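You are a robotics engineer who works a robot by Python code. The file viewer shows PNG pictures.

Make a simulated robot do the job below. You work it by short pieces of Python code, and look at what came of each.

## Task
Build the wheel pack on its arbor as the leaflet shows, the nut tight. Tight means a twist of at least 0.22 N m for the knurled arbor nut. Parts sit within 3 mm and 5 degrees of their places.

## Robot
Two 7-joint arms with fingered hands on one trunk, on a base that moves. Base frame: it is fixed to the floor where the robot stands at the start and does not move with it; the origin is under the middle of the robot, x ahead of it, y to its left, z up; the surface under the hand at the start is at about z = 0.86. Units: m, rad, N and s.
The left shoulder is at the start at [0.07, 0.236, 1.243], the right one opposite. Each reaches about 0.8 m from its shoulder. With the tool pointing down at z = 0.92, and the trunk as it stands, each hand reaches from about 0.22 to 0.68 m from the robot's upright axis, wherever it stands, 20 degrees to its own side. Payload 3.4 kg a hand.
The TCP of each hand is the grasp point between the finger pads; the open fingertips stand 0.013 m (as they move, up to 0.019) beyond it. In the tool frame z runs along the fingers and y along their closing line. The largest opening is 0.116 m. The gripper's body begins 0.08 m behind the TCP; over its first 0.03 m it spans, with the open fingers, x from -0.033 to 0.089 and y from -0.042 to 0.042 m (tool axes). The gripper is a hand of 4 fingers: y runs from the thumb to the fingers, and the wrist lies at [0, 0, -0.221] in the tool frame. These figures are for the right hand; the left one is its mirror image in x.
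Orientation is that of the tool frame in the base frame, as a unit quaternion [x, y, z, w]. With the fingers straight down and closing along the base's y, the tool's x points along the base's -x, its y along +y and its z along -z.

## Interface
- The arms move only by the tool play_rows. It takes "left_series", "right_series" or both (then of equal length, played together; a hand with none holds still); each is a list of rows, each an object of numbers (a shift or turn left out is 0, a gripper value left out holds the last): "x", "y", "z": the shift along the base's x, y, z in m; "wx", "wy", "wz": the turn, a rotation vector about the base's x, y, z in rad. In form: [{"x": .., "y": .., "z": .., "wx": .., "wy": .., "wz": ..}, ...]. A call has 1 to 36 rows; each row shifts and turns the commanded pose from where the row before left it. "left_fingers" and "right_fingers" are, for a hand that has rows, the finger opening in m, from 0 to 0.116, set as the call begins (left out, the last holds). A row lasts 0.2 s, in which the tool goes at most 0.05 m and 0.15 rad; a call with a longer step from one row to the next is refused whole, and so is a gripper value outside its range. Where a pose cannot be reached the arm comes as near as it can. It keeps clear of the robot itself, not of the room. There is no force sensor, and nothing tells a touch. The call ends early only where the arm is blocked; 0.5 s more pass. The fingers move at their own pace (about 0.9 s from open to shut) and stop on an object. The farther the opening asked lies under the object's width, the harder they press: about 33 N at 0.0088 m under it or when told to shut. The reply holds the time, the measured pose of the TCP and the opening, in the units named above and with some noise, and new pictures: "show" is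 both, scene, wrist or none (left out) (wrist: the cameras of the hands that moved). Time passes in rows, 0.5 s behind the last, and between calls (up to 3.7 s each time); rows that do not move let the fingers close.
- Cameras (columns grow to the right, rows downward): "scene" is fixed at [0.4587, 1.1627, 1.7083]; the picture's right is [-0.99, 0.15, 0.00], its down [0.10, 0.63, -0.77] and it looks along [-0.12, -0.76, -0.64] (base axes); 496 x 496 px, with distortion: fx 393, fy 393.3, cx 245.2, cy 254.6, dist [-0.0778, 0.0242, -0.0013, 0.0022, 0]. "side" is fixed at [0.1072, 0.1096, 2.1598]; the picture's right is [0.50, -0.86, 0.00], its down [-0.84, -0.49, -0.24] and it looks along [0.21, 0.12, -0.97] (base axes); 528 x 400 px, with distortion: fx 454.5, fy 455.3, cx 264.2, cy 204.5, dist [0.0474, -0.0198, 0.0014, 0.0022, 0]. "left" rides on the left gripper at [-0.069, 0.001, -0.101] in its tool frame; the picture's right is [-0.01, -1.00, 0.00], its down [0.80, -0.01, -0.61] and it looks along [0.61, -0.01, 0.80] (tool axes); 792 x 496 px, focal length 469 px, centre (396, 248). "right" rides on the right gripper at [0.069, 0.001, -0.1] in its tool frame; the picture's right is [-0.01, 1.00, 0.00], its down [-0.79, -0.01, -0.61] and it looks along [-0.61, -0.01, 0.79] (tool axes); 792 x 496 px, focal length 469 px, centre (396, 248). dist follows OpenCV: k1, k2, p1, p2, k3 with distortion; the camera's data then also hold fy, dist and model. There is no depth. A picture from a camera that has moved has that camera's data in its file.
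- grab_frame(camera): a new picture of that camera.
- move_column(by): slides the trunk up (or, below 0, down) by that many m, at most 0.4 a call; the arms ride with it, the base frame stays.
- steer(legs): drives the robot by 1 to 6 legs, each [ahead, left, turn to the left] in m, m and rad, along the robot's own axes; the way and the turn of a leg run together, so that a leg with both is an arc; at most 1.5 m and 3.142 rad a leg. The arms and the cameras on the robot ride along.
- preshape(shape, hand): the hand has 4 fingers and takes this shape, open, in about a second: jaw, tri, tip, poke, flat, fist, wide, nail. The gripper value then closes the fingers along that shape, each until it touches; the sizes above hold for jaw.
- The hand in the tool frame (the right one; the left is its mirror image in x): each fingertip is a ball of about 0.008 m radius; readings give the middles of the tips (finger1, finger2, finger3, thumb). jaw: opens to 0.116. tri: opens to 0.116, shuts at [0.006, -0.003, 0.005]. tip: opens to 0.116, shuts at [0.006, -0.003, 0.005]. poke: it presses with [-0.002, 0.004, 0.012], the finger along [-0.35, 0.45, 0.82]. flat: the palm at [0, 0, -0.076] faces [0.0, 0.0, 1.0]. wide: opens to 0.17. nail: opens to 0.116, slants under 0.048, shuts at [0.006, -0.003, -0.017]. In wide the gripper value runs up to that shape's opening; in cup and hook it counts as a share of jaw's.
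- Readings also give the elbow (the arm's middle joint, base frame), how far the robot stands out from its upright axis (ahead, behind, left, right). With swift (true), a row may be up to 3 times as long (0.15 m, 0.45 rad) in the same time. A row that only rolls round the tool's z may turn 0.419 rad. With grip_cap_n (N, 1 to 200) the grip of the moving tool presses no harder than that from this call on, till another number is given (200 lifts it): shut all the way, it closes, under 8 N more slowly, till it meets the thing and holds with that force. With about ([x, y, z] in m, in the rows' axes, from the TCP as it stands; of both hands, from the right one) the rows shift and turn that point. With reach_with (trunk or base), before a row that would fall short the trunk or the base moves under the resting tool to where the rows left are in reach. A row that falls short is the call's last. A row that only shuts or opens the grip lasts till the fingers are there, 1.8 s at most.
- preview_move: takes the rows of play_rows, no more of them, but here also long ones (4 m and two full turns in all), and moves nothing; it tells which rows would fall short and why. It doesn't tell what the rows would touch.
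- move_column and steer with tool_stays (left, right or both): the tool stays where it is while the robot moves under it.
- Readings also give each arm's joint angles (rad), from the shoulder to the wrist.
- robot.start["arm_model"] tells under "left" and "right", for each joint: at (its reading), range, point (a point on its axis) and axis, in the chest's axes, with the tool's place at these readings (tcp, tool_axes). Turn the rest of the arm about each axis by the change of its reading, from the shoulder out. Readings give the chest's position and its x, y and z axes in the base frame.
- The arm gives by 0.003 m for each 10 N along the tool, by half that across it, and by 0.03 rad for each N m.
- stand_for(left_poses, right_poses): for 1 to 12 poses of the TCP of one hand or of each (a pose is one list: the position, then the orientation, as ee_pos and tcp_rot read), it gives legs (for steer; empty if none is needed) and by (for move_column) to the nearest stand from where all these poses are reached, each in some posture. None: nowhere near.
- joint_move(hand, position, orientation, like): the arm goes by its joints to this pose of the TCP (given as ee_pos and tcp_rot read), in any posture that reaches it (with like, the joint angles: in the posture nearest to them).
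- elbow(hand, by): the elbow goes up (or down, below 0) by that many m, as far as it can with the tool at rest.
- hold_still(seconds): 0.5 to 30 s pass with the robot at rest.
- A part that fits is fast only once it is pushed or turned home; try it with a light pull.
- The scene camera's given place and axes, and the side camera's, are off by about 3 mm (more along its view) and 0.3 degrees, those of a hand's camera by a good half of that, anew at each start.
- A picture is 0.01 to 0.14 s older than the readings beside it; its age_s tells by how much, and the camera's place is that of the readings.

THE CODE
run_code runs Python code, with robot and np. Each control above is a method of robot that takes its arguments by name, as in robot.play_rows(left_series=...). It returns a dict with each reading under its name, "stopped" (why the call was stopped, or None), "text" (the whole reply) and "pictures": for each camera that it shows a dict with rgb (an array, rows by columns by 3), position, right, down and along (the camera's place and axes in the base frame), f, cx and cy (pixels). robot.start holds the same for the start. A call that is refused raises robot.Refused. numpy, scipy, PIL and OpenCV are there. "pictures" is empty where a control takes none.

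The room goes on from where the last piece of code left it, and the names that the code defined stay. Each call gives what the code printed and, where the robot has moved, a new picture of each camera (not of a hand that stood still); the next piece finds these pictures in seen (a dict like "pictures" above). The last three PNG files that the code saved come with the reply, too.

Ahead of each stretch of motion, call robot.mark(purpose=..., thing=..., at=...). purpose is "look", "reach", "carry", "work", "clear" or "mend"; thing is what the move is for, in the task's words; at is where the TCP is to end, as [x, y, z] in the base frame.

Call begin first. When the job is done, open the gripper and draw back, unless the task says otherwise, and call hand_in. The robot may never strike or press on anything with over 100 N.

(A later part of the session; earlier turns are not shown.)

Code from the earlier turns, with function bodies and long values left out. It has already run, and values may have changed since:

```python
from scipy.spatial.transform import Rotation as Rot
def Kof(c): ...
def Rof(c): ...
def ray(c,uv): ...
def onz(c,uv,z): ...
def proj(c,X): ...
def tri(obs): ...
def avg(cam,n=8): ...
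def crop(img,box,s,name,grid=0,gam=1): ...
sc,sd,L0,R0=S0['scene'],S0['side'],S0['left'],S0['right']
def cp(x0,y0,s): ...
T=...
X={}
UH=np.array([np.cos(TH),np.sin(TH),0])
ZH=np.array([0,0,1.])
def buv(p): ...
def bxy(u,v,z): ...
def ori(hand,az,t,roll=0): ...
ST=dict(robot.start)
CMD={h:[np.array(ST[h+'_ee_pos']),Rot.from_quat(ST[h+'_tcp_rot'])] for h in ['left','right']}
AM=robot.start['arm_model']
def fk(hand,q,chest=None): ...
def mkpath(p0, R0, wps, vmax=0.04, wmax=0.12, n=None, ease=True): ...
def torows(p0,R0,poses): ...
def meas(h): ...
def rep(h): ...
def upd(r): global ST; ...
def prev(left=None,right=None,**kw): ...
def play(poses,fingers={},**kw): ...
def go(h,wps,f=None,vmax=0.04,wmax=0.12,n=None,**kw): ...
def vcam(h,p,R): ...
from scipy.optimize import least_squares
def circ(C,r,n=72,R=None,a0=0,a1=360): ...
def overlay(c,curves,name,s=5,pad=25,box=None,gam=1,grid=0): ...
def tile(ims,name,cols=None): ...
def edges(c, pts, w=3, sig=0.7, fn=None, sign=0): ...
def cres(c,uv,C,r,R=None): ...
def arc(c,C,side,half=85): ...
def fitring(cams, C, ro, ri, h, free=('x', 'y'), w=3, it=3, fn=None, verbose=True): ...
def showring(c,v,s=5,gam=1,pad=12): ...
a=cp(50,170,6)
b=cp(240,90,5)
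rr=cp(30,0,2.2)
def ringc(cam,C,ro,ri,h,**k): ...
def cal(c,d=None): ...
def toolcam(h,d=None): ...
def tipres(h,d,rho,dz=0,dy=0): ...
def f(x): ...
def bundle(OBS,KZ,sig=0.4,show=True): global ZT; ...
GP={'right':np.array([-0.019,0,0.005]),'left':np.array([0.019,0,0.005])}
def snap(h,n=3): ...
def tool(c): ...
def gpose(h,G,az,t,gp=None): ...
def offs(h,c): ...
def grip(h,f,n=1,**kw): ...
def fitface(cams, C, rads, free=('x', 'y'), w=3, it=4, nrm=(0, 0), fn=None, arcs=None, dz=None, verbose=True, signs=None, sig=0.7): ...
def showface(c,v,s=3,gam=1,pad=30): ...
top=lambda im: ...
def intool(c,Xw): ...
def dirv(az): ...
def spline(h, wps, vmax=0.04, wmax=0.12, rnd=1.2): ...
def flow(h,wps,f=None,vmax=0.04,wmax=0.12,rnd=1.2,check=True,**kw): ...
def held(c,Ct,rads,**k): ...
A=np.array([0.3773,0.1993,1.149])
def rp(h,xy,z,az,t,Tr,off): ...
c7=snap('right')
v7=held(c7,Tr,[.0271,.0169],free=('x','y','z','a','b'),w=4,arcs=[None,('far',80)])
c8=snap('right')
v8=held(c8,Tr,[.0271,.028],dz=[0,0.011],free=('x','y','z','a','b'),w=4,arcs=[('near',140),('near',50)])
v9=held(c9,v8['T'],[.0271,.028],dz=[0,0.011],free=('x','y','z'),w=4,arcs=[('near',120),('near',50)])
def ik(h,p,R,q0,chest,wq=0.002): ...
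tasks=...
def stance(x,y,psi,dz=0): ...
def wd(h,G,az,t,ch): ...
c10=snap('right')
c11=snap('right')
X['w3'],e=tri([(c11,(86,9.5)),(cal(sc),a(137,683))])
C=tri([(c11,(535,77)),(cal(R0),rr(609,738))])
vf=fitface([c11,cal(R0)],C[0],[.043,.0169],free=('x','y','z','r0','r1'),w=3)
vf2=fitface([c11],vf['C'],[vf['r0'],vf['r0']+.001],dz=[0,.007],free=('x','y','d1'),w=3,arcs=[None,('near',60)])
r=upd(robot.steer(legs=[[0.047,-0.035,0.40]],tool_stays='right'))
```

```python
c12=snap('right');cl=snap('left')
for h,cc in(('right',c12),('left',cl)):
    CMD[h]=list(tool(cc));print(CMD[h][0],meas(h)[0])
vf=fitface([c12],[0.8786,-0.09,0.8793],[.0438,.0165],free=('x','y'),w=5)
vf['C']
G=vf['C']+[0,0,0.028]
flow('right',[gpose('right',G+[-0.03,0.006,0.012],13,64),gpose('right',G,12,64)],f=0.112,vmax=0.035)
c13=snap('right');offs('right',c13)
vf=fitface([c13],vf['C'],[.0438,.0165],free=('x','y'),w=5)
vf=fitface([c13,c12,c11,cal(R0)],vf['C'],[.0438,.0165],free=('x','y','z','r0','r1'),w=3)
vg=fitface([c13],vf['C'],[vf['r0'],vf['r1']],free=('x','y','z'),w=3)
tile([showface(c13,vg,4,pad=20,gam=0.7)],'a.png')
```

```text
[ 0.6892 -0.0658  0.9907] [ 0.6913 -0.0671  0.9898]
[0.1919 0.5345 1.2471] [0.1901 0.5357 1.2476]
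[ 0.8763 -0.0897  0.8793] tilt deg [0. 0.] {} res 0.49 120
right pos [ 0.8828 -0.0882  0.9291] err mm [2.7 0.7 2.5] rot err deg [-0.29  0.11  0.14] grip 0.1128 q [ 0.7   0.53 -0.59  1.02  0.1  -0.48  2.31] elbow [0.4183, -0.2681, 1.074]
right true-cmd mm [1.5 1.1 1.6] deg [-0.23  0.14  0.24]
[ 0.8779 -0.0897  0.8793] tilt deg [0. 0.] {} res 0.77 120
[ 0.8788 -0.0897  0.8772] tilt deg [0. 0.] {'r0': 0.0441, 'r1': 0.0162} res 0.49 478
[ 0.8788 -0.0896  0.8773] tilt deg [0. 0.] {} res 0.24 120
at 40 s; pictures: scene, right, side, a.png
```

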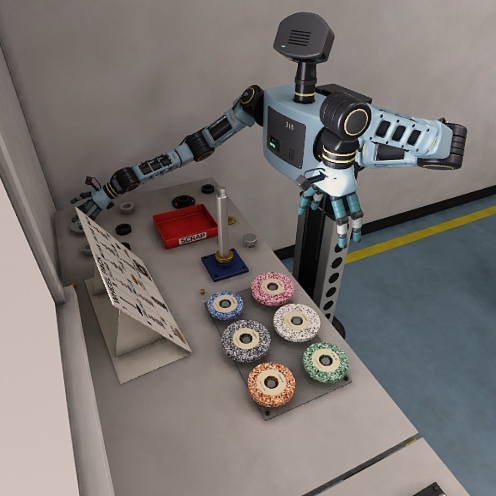

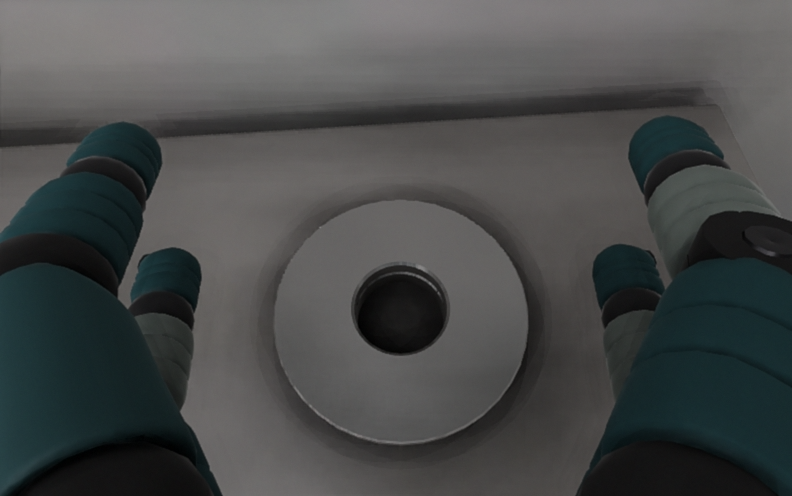

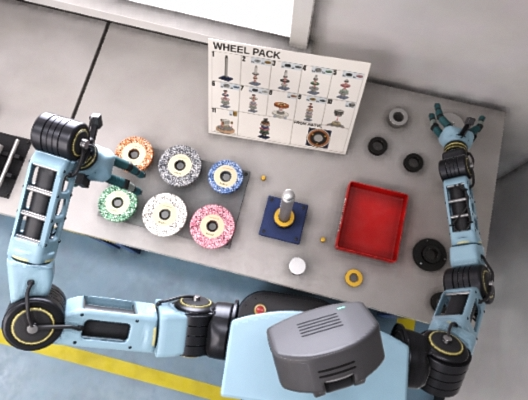

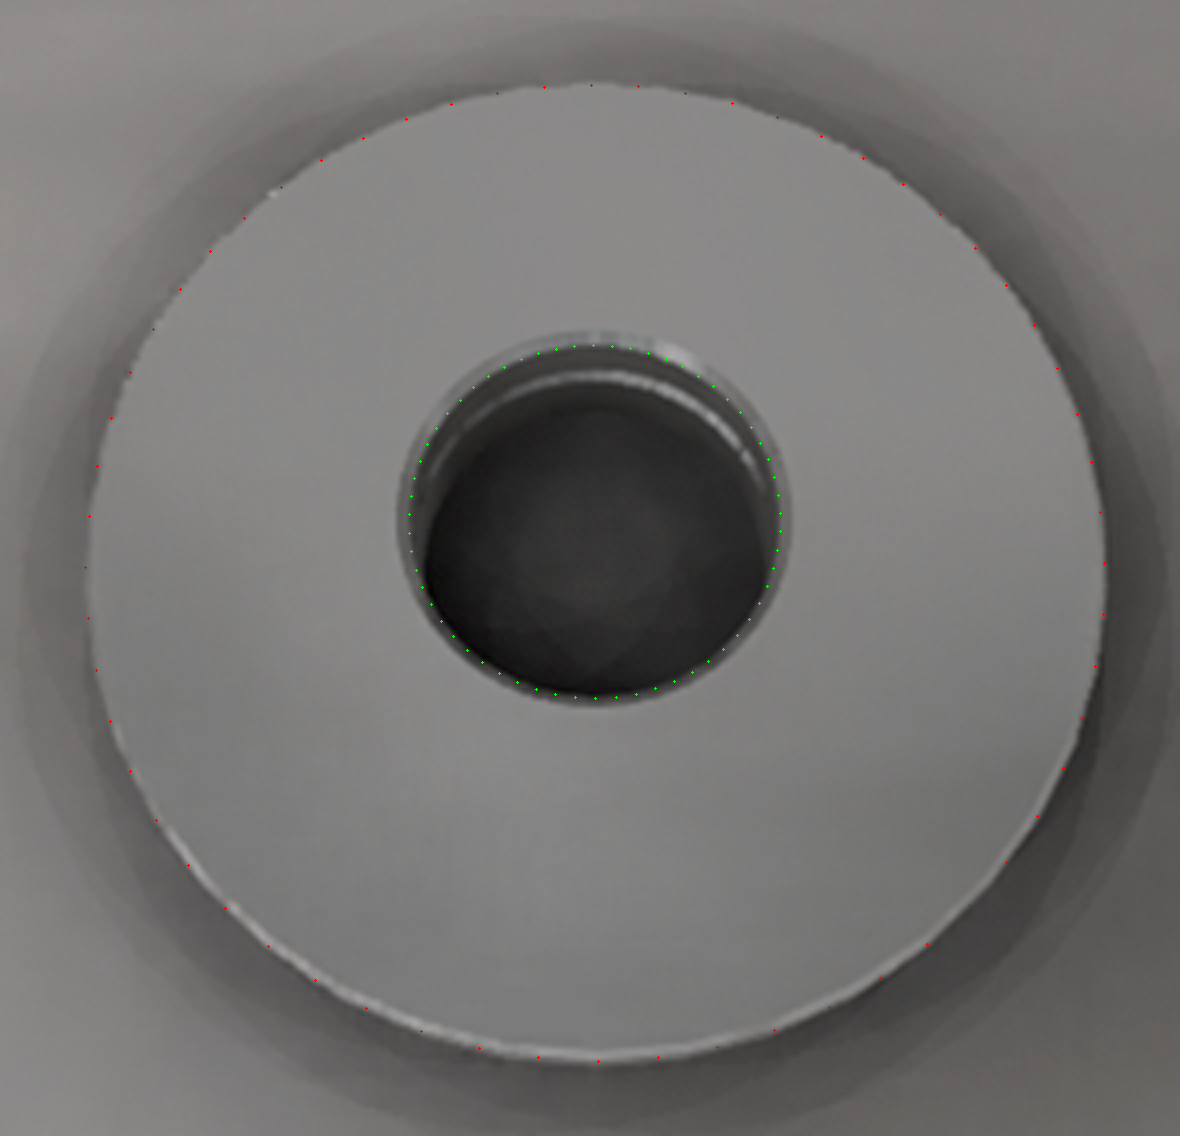

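```python
off=offs('right',c13)
G=np.array([vg['x'],vg['y'],vg['z']-0.0058])
p,R=gpose('right',G,12,64)
go('right',[(p-off,R)],vmax=0.014)
c14=snap('right');offs('right',c14)
v14=fitface([c14],vg['C'],[.0441,.0162],free=('x','y','z'),w=5);print('in tool',intool(c14,v14['C']),'height above tips',(tool(c14)[1].apply(intool(c14,v14['C'])-GP['right'])))
```

```text
right true-cmd mm [1.5 1.1 1.6] deg [-0.23  0.14  0.24]
right pos [ 0.883  -0.0891  0.8897] err mm [2.  0.8 0.5] rot err deg [-0.25  0.11  0.3 ] grip 0.1128 q [ 0.7   0.45 -0.56  0.85  0.01 -0.36  2.33] elbow [0.4146, -0.2447, 1.0651]
right true-cmd mm [ 0.2  1.6 -1. ] deg [-0.29  0.11  0.28]
[ 0.8777 -0.0892  0.8754] tilt deg [0. 0.] {} res 0.25 120
in tool [-0.0131  0.0001  0.0024] height above tips [ 0.0002 -0.      0.0065]
at 42 s; pictures: scene, right, side
```

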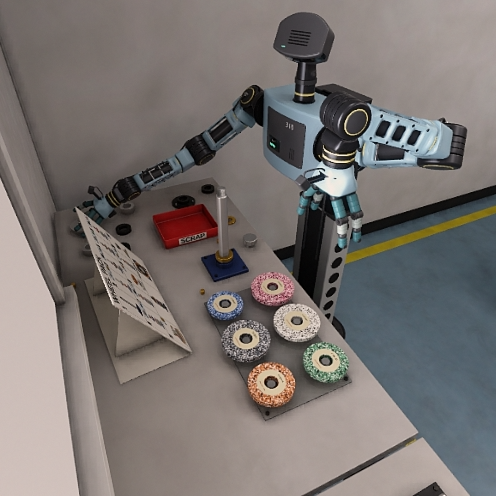

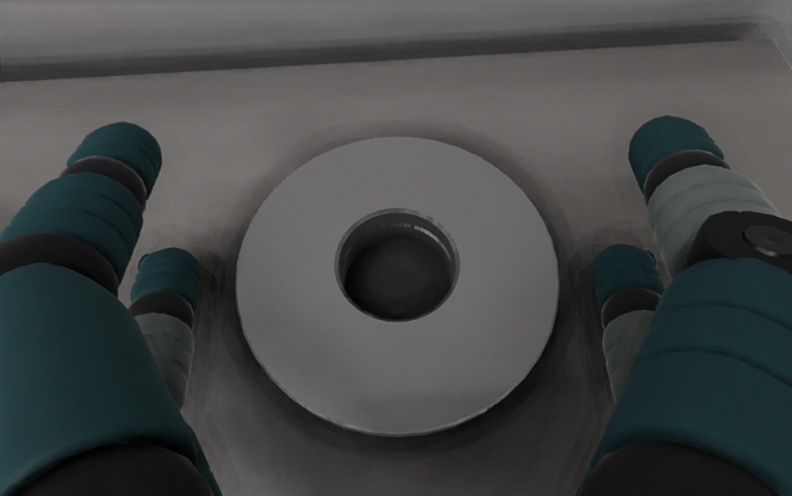

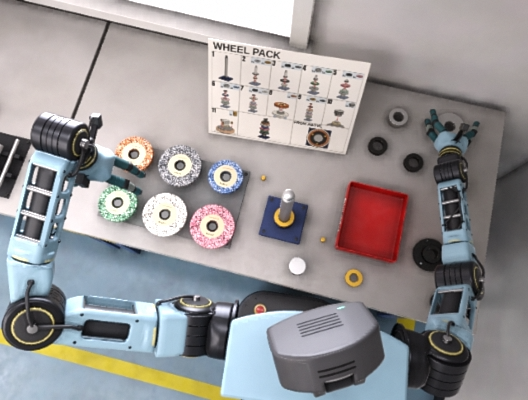

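```python
grip('right',0.066)
c15=snap('right')
v15=held(c15,intool(c14,v14['C']),[.0441,.0162],free=('x','y','z'),w=6)
robot.mark(purpose='carry',thing='steel flange',at=gpose('right',[A[0],A[1],0.925],100,64)[0].tolist())
go('right',[(CMD['right'][0]+[0,0,0.04],None)],vmax=0.012)
c16=snap('right');offs('right',c16);print(np.array(ST['right_fingertips']))
v16=held(c16,v15['T'],[.0441,.0162],free=('x','y','z','a','b'),w=6)
tile([showface(c15,v15,2.4,pad=40,gam=0.7),showface(c16,v16,2.4,pad=40,gam=0.7)],'a.png')
```

```text
right pos [ 0.8832 -0.089   0.8892] err mm [2.2 0.9 0. ] rot err deg [-0.29  0.11  0.14] grip 0.0697 q [ 0.69  0.45 -0.56  0.85  0.   -0.36  2.33] elbow [0.4146, -0.2447, 1.0651]
[[ 0.0191  0.041   0.0041]
 [-0.019   0.0489  0.0041]
 [-0.0188 -0.0492  0.0043]
 [ 0.0186 -0.0412  0.0048]]
[ 0.8772 -0.0895  0.8758] tilt deg [0. 0.] {} res 0.26 120
in tool [-0.0128  0.0002  0.0013]
right pos [ 0.8833 -0.0906  0.9289] err mm [ 2.3 -0.7 -0.3] rot err deg [-0.23  0.11  0.05] grip 0.0701 q [ 0.7   0.54 -0.6   1.02  0.1  -0.48  2.32] elbow [0.4162, -0.2684, 1.0729]
right true-cmd mm [ 0.6 -0.  -1. ] deg [-0.2   0.15  0.27]
[[ 0.0191  0.041   0.0041]
 [-0.0187  0.0479  0.0045]
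 [-0.0187 -0.0486  0.0052]
 [ 0.0186 -0.0412  0.0048]]
[ 0.8777 -0.0909  0.9152] tilt deg [0.1 0.3] {} res 0.25 119
in tool [-0.0135  0.      0.0021]
at 46 s; pictures: scene, right, side, a.png
```

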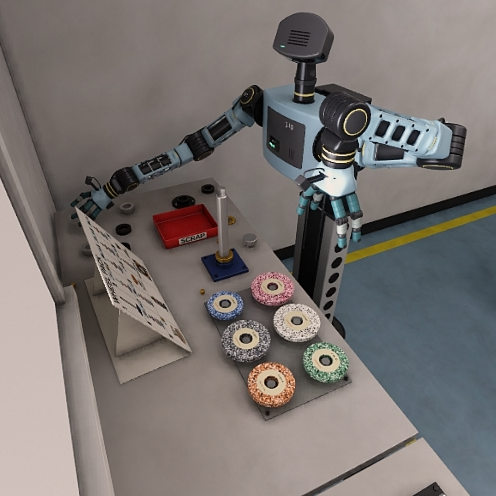

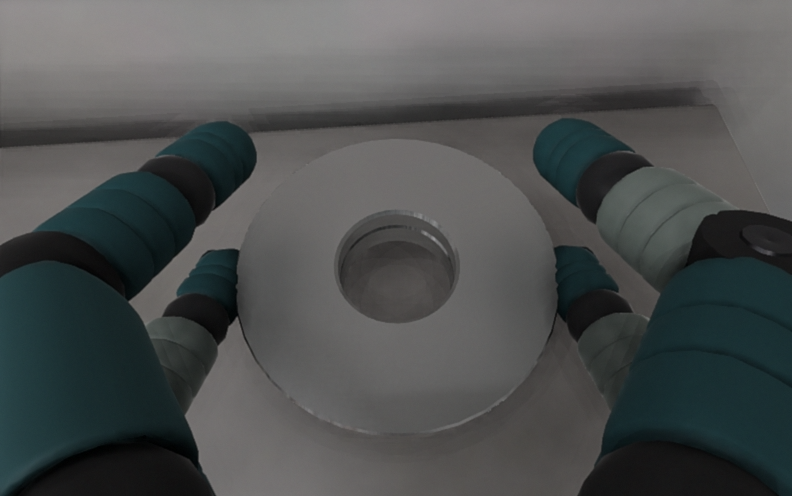

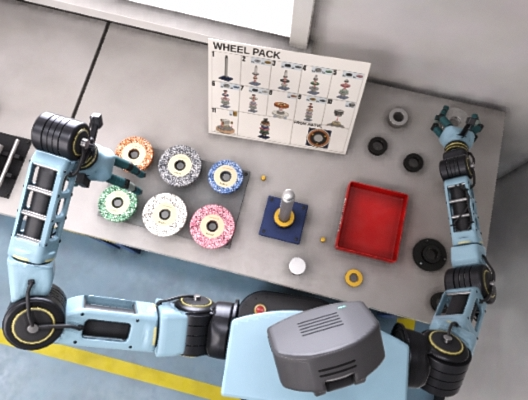

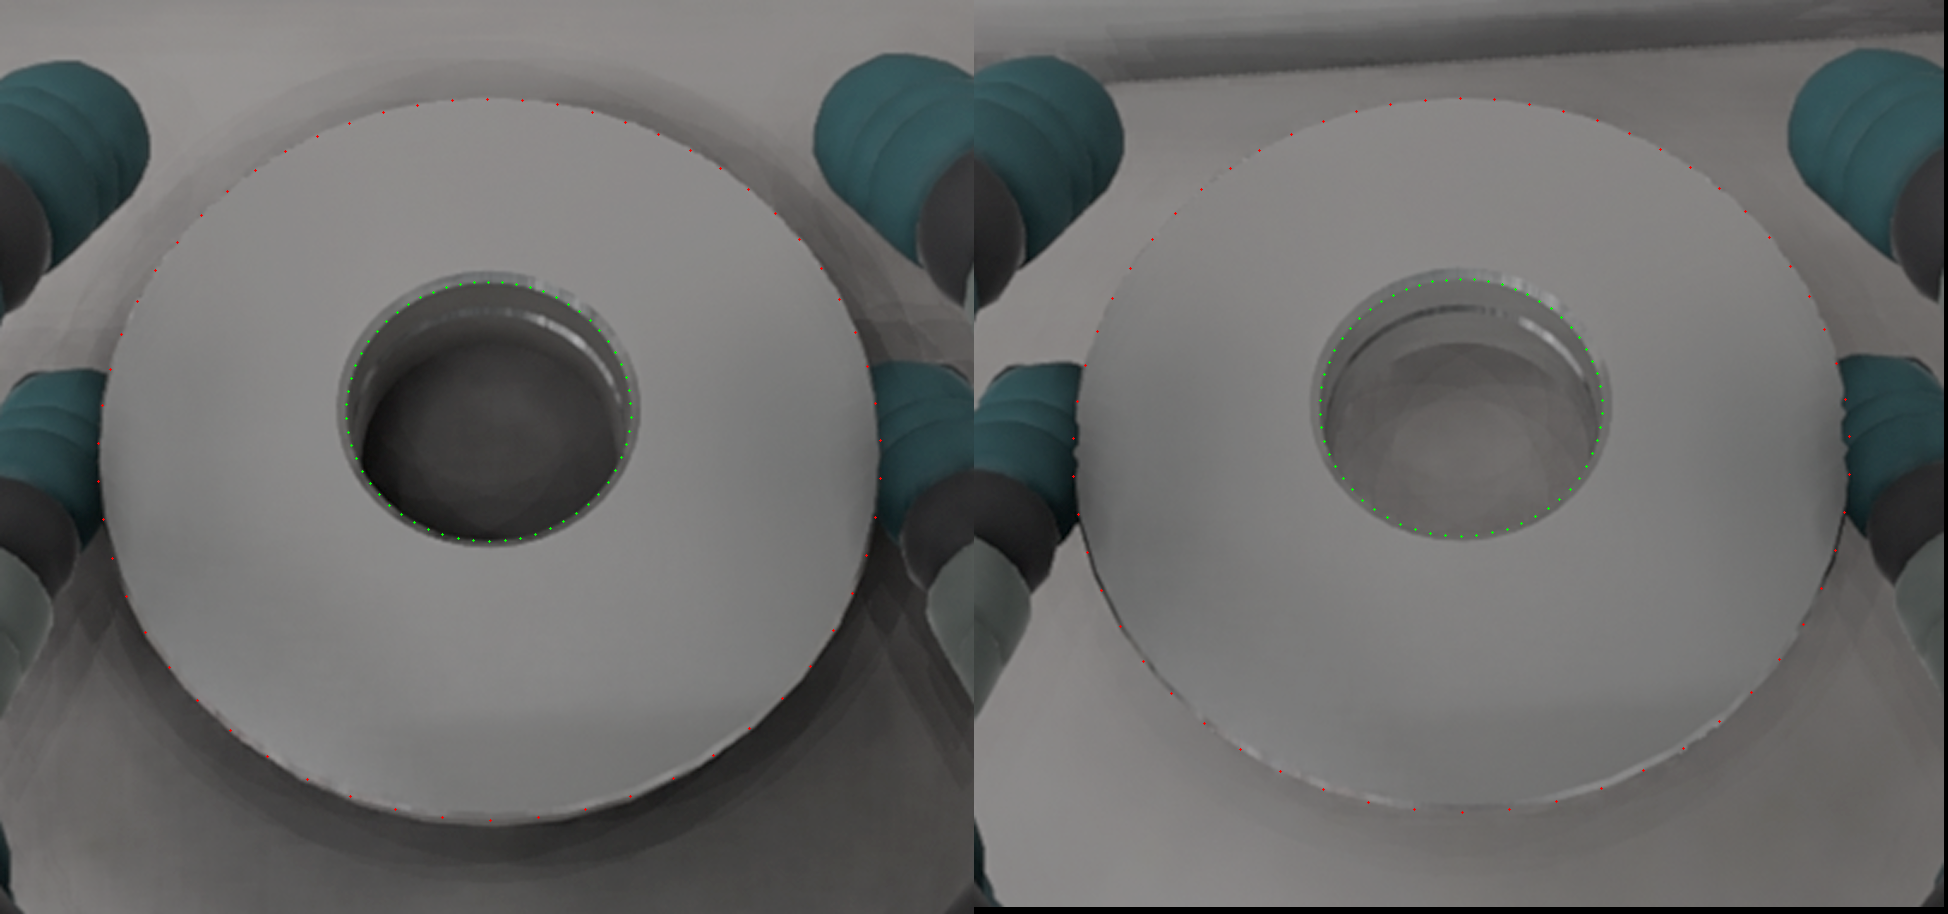

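```python
vs=fitface([c8],[v8['x'],v8['y'],1.149],[.0123],free=('z','r0'),w=6,arcs=[('far',100)])
vs=fitface([c8],vs['C'],[vs['r0']],free=('x','y','z'),w=3,arcs=[('far',100)])
RS=vs['r0']
s7=fitface([c7],[A[0],A[1],vs['z']],[RS],free=('x','y','z'),w=6,arcs=[('far',100)])
s7b=fitface([c7],[A[0],A[1],vs['z']],[RS],free=('x','y'),w=6,arcs=[('far',100)]);print('ring then',v7['C'])
tile([showface(c8,vs,4),showface(c7,s7,4)],'b.png')
Tr=v16['T'];off=np.array([0.001,0.0008,0.0])
A=np.array([0.3778,0.1990,1.149])
flow('right',[gpose('right',[0.79,-0.055,1.01],23,64),gpose('right',[0.57,0.115,1.17],58,64),rp('right',[0.44,0.178],1.19,86,64,Tr,off),rp('right',A,1.188,100,64,Tr,off),rp('right',A,1.172,100,64,Tr,off)],vmax=0.035,wmax=0.1,rnd=0.8)
c17=snap('right');offs('right',c17);print(np.array(ST['right_fingertips']))
v17=held(c17,Tr,[.0441,.0162],free=('x','y','z','a','b'),w=5)
cs=[circ([A[0],A[1],z],r,60) for z,r in[(vs['z'],RS),(0.913,.028)]]+[np.array([X[k] for k in['boltFL','boltFR','boltBL','boltBR']])]
tile([overlay(c17,cs+v17['curves'](c17),None,3,box=(210,110,590,496))],'a.png')
```

```text
[0.3774 0.1977 1.15  ] tilt deg [0. 0.] {'r0': 0.0123} res 0.55 60
[0.3795 0.2007 1.1466] tilt deg [0. 0.] {} res 0.24 60
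[0.3788 0.2004 1.1477] tilt deg [0. 0.] {} res 0.15 60
[0.3791 0.2011 1.1466] tilt deg [0. 0.] {} res 0.2 60
ring then [0.3777 0.1993 1.1478]
right pos [0.3787 0.2012 1.1849] err mm [ 2.6 -1.  -0.2] rot err deg [-0.05  0.06 -0.3 ] grip 0.0701 q [ 0.94  0.53 -0.83  2.25  1.24 -1.07  1.66] elbow [0.4471, -0.2447, 1.1144]
right true-cmd mm [ 1.5 -1.  -1. ] deg [-0.25  0.13 -0.29]
[[ 0.0191  0.041   0.0041]
 [-0.0187  0.0479  0.0045]
 [-0.0187 -0.0486  0.0052]
 [ 0.0186 -0.0412  0.0048]]
[0.3783 0.1972 1.1706] tilt deg [2.  2.5] {} res 0.75 120
in tool [-0.0139  0.0001  0.0023]
at 51 s; pictures: scene, right, side, b.png, a.png
```

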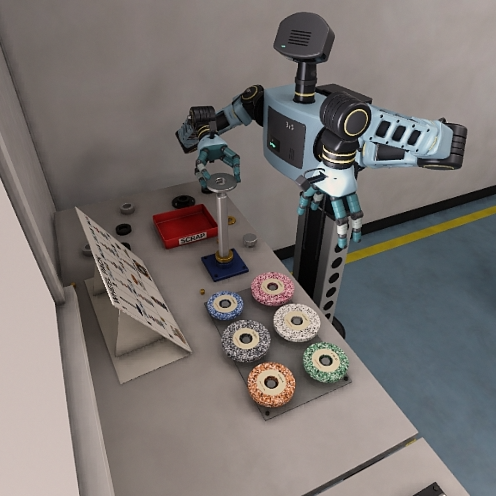

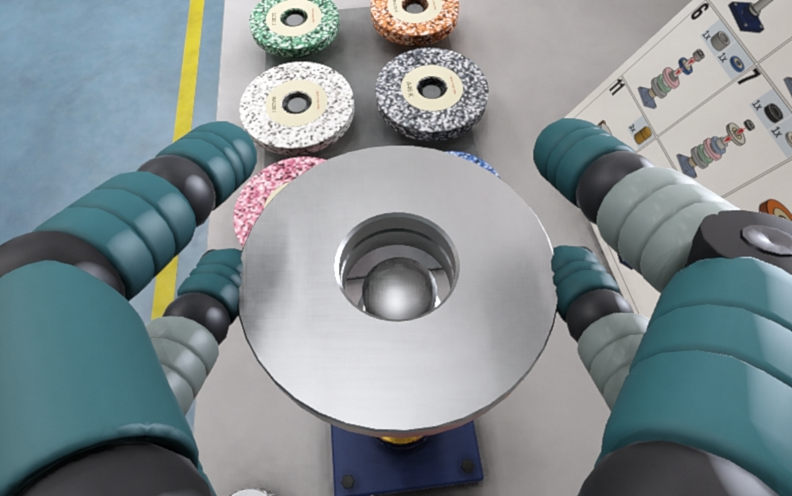

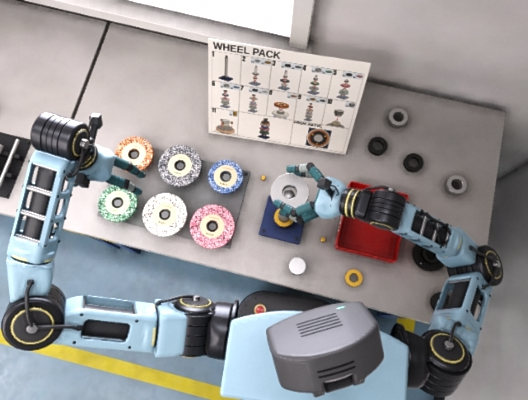

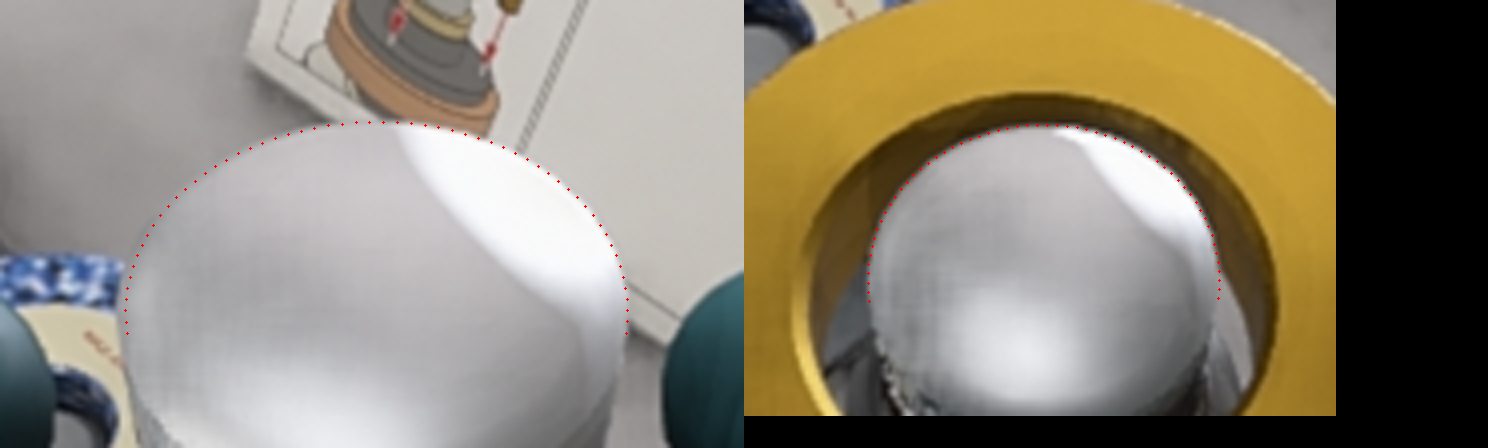

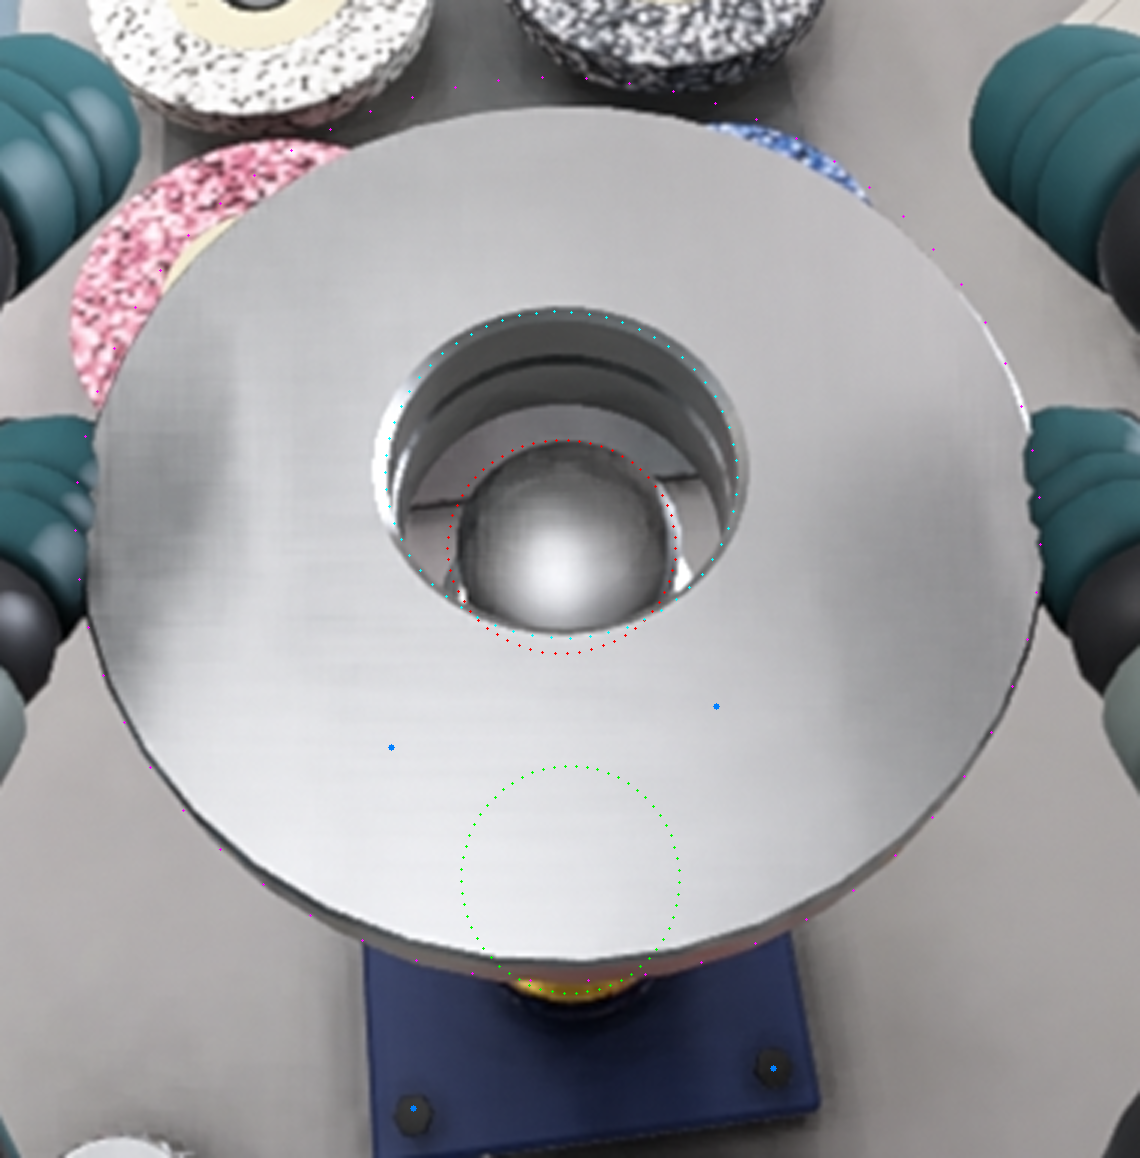

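```python
def heldm(c,Ct,rads,tilts=(-8,-4,0,4,8),**k):
    p,R=tool(c);y=R.apply([0,1,0]);best=None
    for t in tilts:
        w=y*np.radians(t);v=fitface([c],p+R.apply(Ct),rads,nrm=(w[0],w[1]),verbose=False,free=('x','y','z','a','b'),**k)
        if best is None or v['res']<best['res']:best=v
    v=best;v['T']=intool(c,v['C']);w=np.array([v['a'],v['b'],0]);yh=y*[1,1,0];yh/=np.linalg.norm(yh);fw=np.cross(ZH,yh)
    v['pitch']=np.degrees(w@yh);v['roll']=np.degrees(w@fw)
    print('held',v['C'],'in tool',v['T'],'about tool y %.1f, other %.1f'%(v['pitch'],v['roll']),'res %.2f'%v['res']);return v
v17=heldm(c17,Tr,[.0436,.0170],w=6,arcs=[None,('far',80)])
v17=heldm(c17,Tr,[.0436,.0170],w=6,arcs=[None,None])
s17=fitface([c17],[A[0],A[1],1.1485],[RS],free=('x','y'),w=4,arcs=[('far',100)])
tile([showface(c17,v17,3),showface(c17,s17,6)],'a.png')
print(tool(c17)[1].apply([0,1,0]))
```

```text
held [0.3782 0.1976 1.1717] in tool [-0.0127  0.      0.0022] about tool y -5.0, other 0.1 res 0.23
held [0.3783 0.1976 1.1715] in tool [-0.0129  0.0002  0.0023] about tool y -4.6, other 0.8 res 0.43
[0.3788 0.198  1.1485] tilt deg [0. 0.] {} res 0.26 60
[ 0.9857  0.1687 -0.0029]
at 51 s; pictures: none, as the robot has not moved
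```

```python
def aim(h,c,v,xy,z,level=True,frac=1.0):
    # command that puts the held part's top centre at (xy,z), levelled, from picture c
    p,R=tool(c);Cn=np.array([xy[0],xy[1],z])
    y=R.apply([0,1,0]);dR=Rot.from_rotvec(-np.array([v['a'],v['b'],0])*frac) if level else Rot.identity()
    pn=Cn+dR.apply(p-v['C'])
    return (CMD[h][0]+pn-p,dR*CMD[h][1])
v17=heldm(c17,Tr,[.0436,.0170],w=6,arcs=[None,('far',80)])
xy=s17['C'][:2]
w1=aim('right',c17,v17,xy,1.150);w2=aim('right',c17,v17,xy,1.105)
go('right',[w1,w2],vmax=0.009,wmax=0.04)
c18=snap('right');offs('right',c18);print(np.array(ST['right_fingertips']))
v18=heldm(c18,v17['T'],[.0436],w=6,arcs=[('near',140)])
tile([showface(c18,v18,3,pad=50)],'a.png')
```

```text
held [0.3782 0.1976 1.1717] in tool [-0.0127  0.      0.0022] about tool y -5.0, other 0.1 res 0.23
right pos [0.378  0.2022 1.1185] err mm [ 1.1  0.7 -0.1] rot err deg [-0.29 -0.19 -0.25] grip 0.0701 q [ 0.7   0.61 -0.89  2.26  1.14 -0.84  1.48] elbow [0.4143, -0.2795, 1.0717]
right true-cmd mm [ 1.1 -0.1 -1.5] deg [-0.14 -0.22 -0.23]
[[ 0.0191  0.041   0.0041]
 [-0.0187  0.0479  0.0045]
 [-0.0187 -0.0486  0.0052]
 [ 0.0186 -0.0412  0.0048]]
held [0.3786 0.1987 1.1061] in tool [-0.0113  0.0001  0.0015] about tool y 2.6, other -2.6 res 0.24
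at 54 s; pictures: scene, right, side, a.png
```

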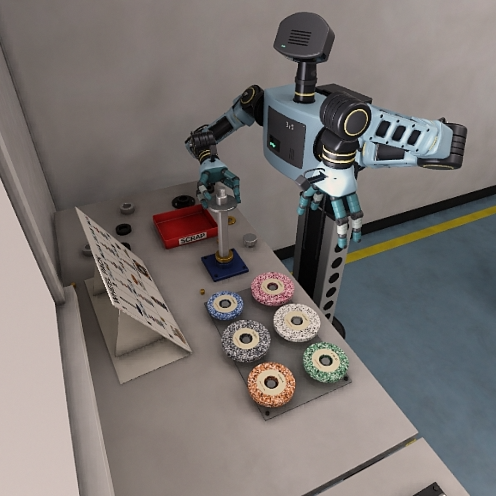

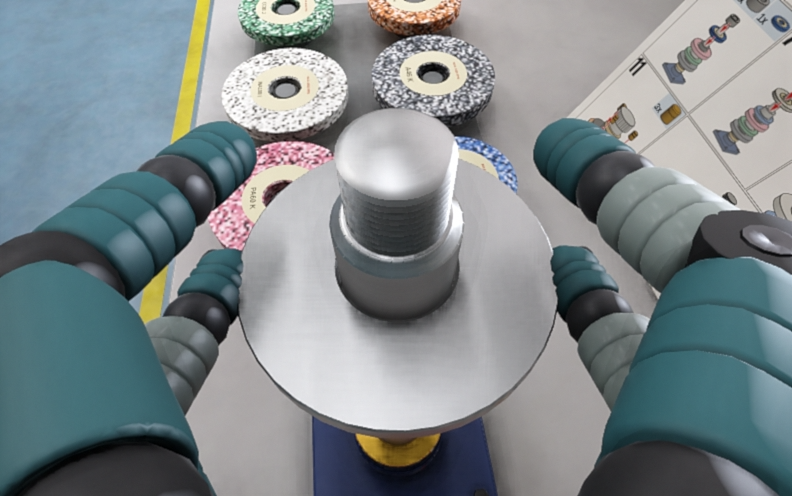

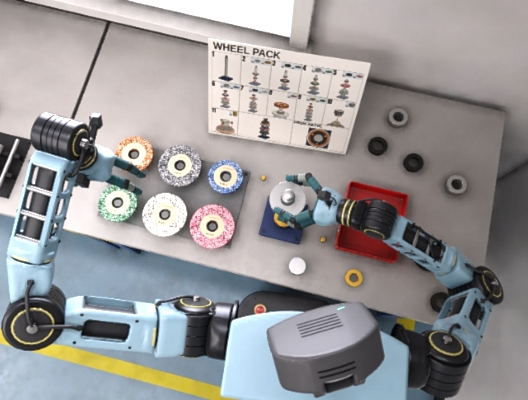

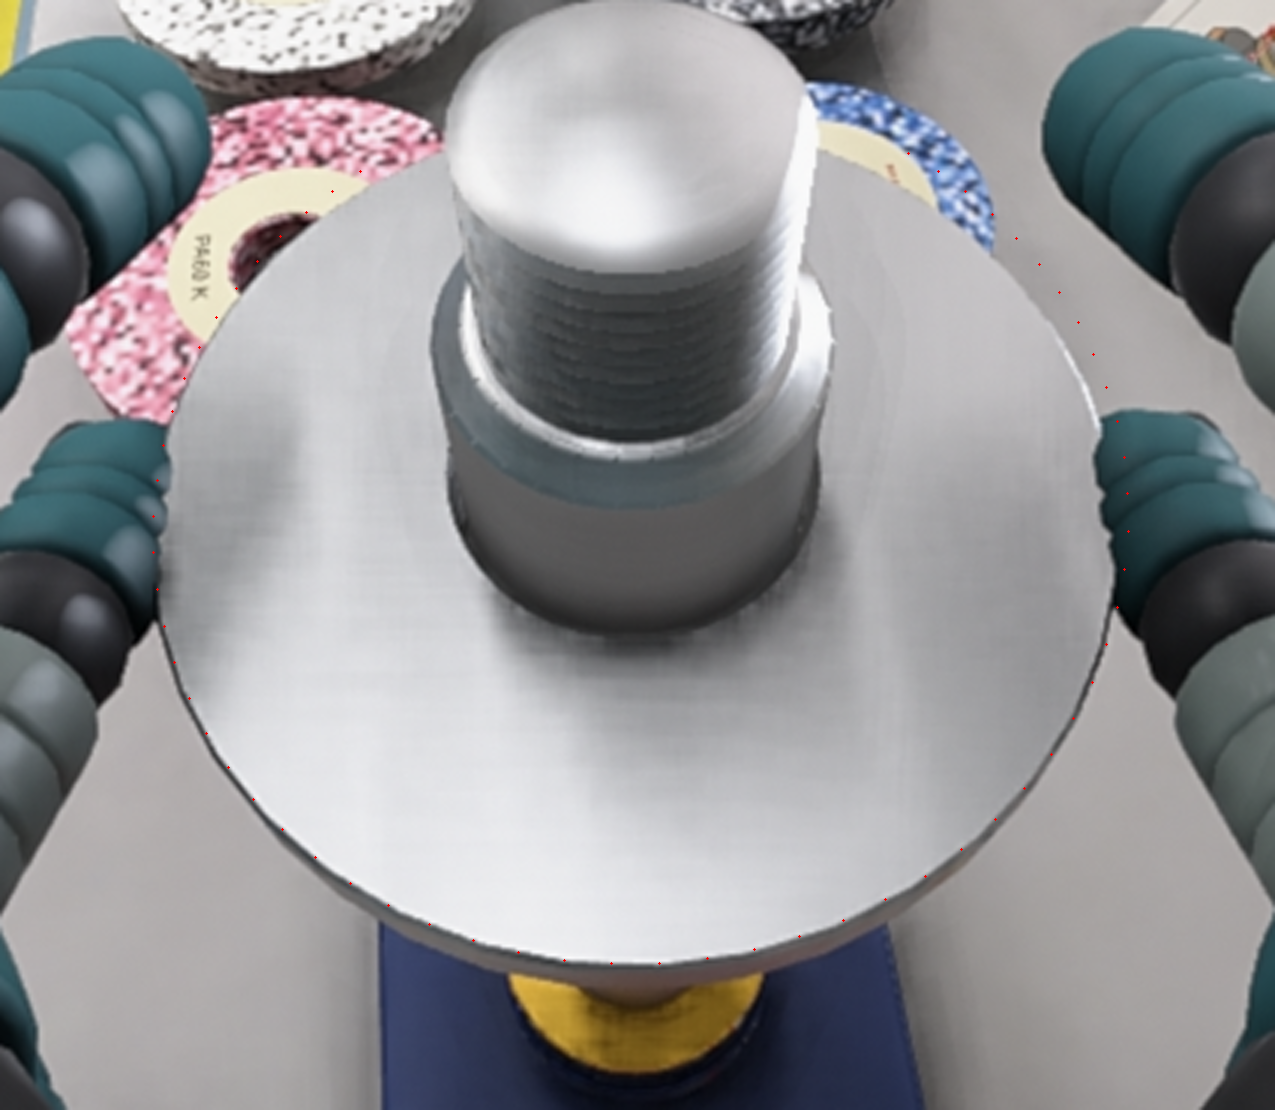

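```python
p=CMD['right'][0].copy();p[2]+=0.9290-1.105
go('right',[(p,None)],vmax=0.022)
c19=snap('right');offs('right',c19);print(np.array(ST['right_fingertips']))
print('image change',np.abs(c19['rgb'].astype(float)-c18['rgb'])[380:440,300:500].mean())
robot.mark(purpose='clear',thing='steel flange',at=(CMD['right'][0]-0.08*dirv(100)+[0,0,0.05]).tolist())
grip('right',0.112)
c20=snap('right')
tile([crop(c19,(200,120,600,470),2.4,None),crop(c20,(200,120,600,470),2.4,None)],'a.png')
robot.mark(purpose='reach',thing='grey wheel',at=gpose('left',X['grey'],-29,64)[0].tolist())
r=upd(robot.preshape(shape='wide',hand='left'));print(ST['left_grip_width'],np.array(ST['left_fingertips']))
```

```text
right pos [0.3776 0.2021 0.9441] err mm [0.7 0.6 1.5] rot err deg [-0.11 -0.12 -0.32] grip 0.0701 q [ 0.45  0.63 -1.09  1.96  1.24 -0.47  0.97] elbow [0.3682, -0.304, 1.0391]
right true-cmd mm [ 0.9 -0.   0.9] deg [-0.13 -0.19 -0.24]
[[ 0.0191  0.041   0.0041]
 [-0.0187  0.0479  0.0045]
 [-0.0187 -0.0486  0.0052]
 [ 0.0186 -0.0412  0.0048]]
image change 42.380722222222225
right pos [0.3795 0.1998 0.9421] err mm [ 2.6 -1.7 -0.5] rot err deg [-0.17 -0.2  -0.36] grip 0.1135 q [ 0.45  0.64 -1.09  1.96  1.24 -0.47  0.97] elbow [0.3651, -0.3043, 1.0379]
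[[ 0.0187  0.064   0.005 ]
 [-0.0186  0.0503  0.0089]
 [-0.0186 -0.0506  0.009 ]
 [ 0.0188 -0.0641  0.0052]]
0.1699 [[-0.0187  0.0937 -0.0126]
 [ 0.0196  0.0939 -0.0131]
 [ 0.0187 -0.0943 -0.0132]
 [-0.0189 -0.0935 -0.0133]]
at 59 s; pictures: scene, right, left, side, a.png
```

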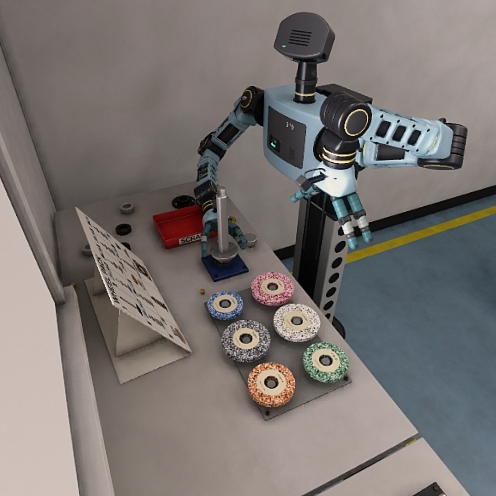

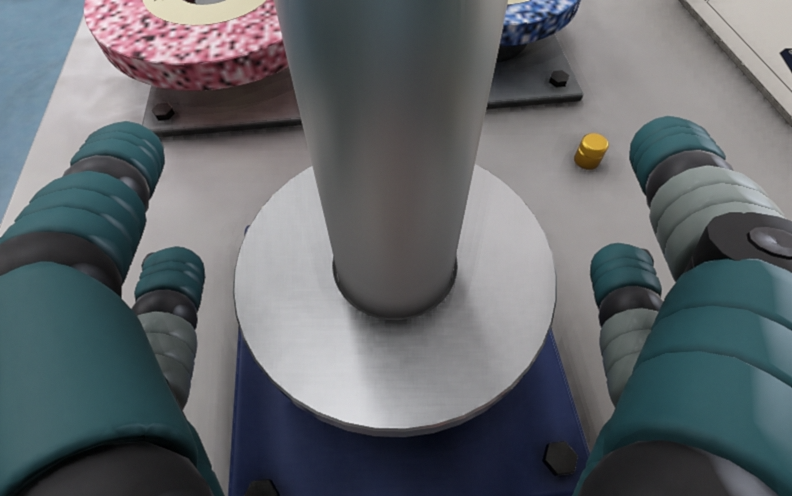

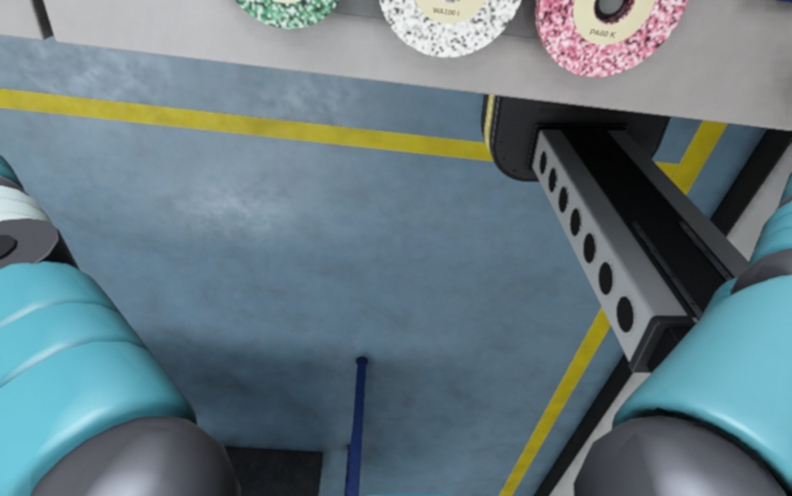

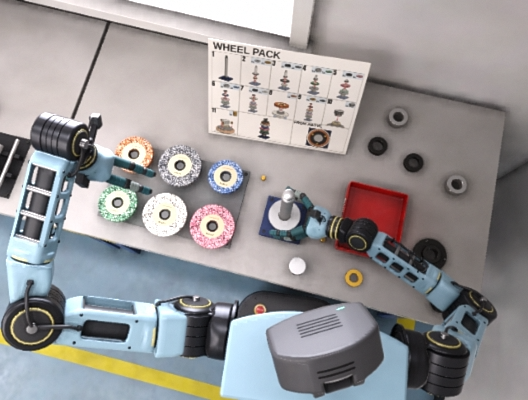

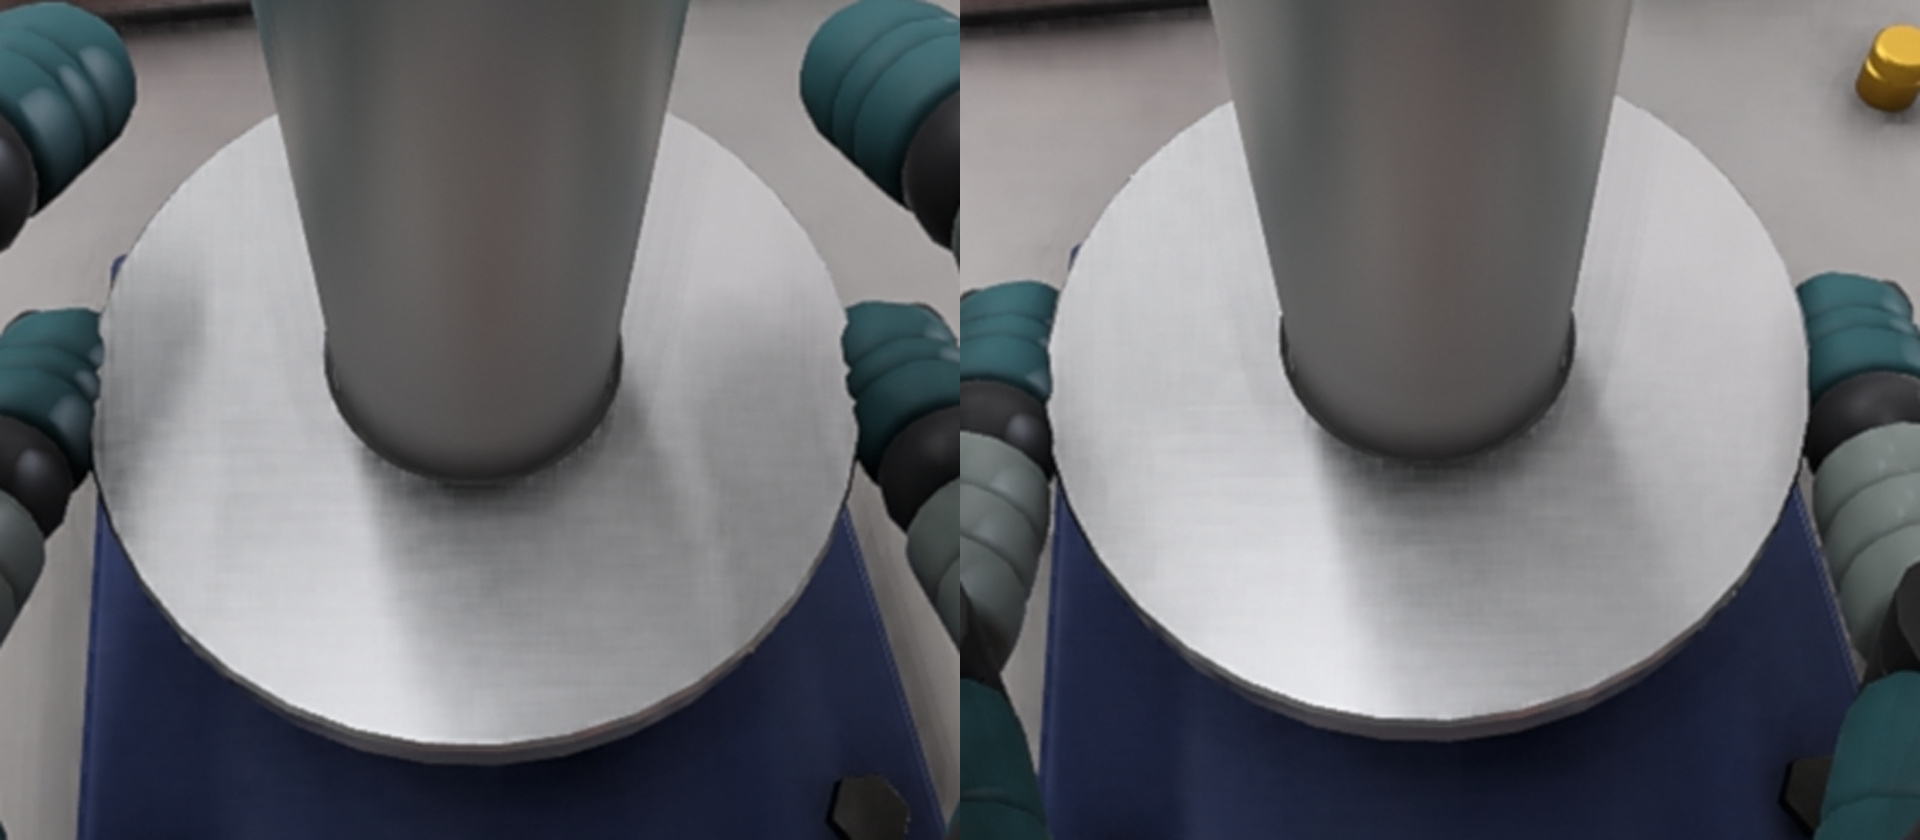

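```python
def flow2(W,fingers={},vmax=0.04,wmax=0.12,rnd=1.2,delay={},**kw):
    Ps={h:[tuple(CMD[h])]*delay.get(h,0)+spline(h,w,vmax,wmax,rnd) for h,w in W.items()}
    n=max(len(p) for p in Ps.values());a={}
    for h,ps in Ps.items():
        ps=ps+[ps[-1]]*(n-len(ps));a[h+'_series']=torows(*CMD[h],ps if n<=36 else ps[1::2]+[ps[-1]])
    t=robot.preview_move(**a)['text']
    if 'fall short' in t: print(t);raise RuntimeError('short')
    return play(Ps,fingers,**kw)
GW=np.array([0.019,0,0.002])
robot.mark(purpose='reach',thing='grey wheel (left hand) and black spacer (right hand)',at=gpose('left',X['grey'],-29,60,GW)[0].tolist())
flow2({'right':[gpose('right',[0.392,0.12,0.96],100,67),gpose('right',[0.54,0.085,0.99],65,64),gpose('right',X['black2']+[0,0,0.03],30,62)],
       'left':[gpose('left',X['grey']+[-0.02,0.01,0.07],-29,60,GW),gpose('left',X['grey']+[0,0,0.028],-29,60,GW)]},{'left':0.142},vmax=0.04)
cl=snap('left');offs('left',cl);cr=snap('right');offs('right',cr);print(np.array(ST['left_fingertips']))
vw=fitface([cl],X['grey'],[.0325,.0165],free=('x','y','r0','r1'),w=8)
tile([showface(cl,vw,3,pad=100)],'a.png')
```

```text
left hand would fall short: row 12, 13, 14 (row 12: joint 7 at its end (1 is at the shoulder); short by 0.026 m and 0.087 rad; another posture of the arm reaches the last pose; with reach_with the robot looks for a place from which the rows are in reach)
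left fingertips at the last pose, as now bent (base frame): [[0.409, 0.615, 0.974], [0.392, 0.624, 0.941], [0.301, 0.46, 0.941], [0.317, 0.451, 0.974]]
right fingertips at the last pose, as now bent (base frame): [[0.768, 0.02, 0.938], [0.752, 0.011, 0.904], [0.689, 0.122, 0.904], [0.704, 0.131, 0.938]]
Traceback (most recent call last):
  File "code37", line 12, in <module>
    flow2({'right':[gpose('right',[0.392,0.12,0.96],100,67),gpose('right',[0.54,0.085,0.99],65,64),gpose('right',X['black2']+[0,0,0.03],30,62)],
    ~~~~~^^^^^^^^^^^^^^^^^^^^^^^^^^^^^^^^^^^^^^^^^^^^^^^^^^^^^^^^^^^^^^^^^^^^^^^^^^^^^^^^^^^^^^^^^^^^^^^^^^^^^^^^^^^^^^^^^^^^^^^^^^^^^^^^^^^^^^^
  File "code37", line 8, in flow2
    if 'fall short' in t: print(t);raise RuntimeError('short')
                                   ^^^^^^^^^^^^^^^^^^^^^^^^^^^
RuntimeError: short
at 59 s; pictures: scene, side
```

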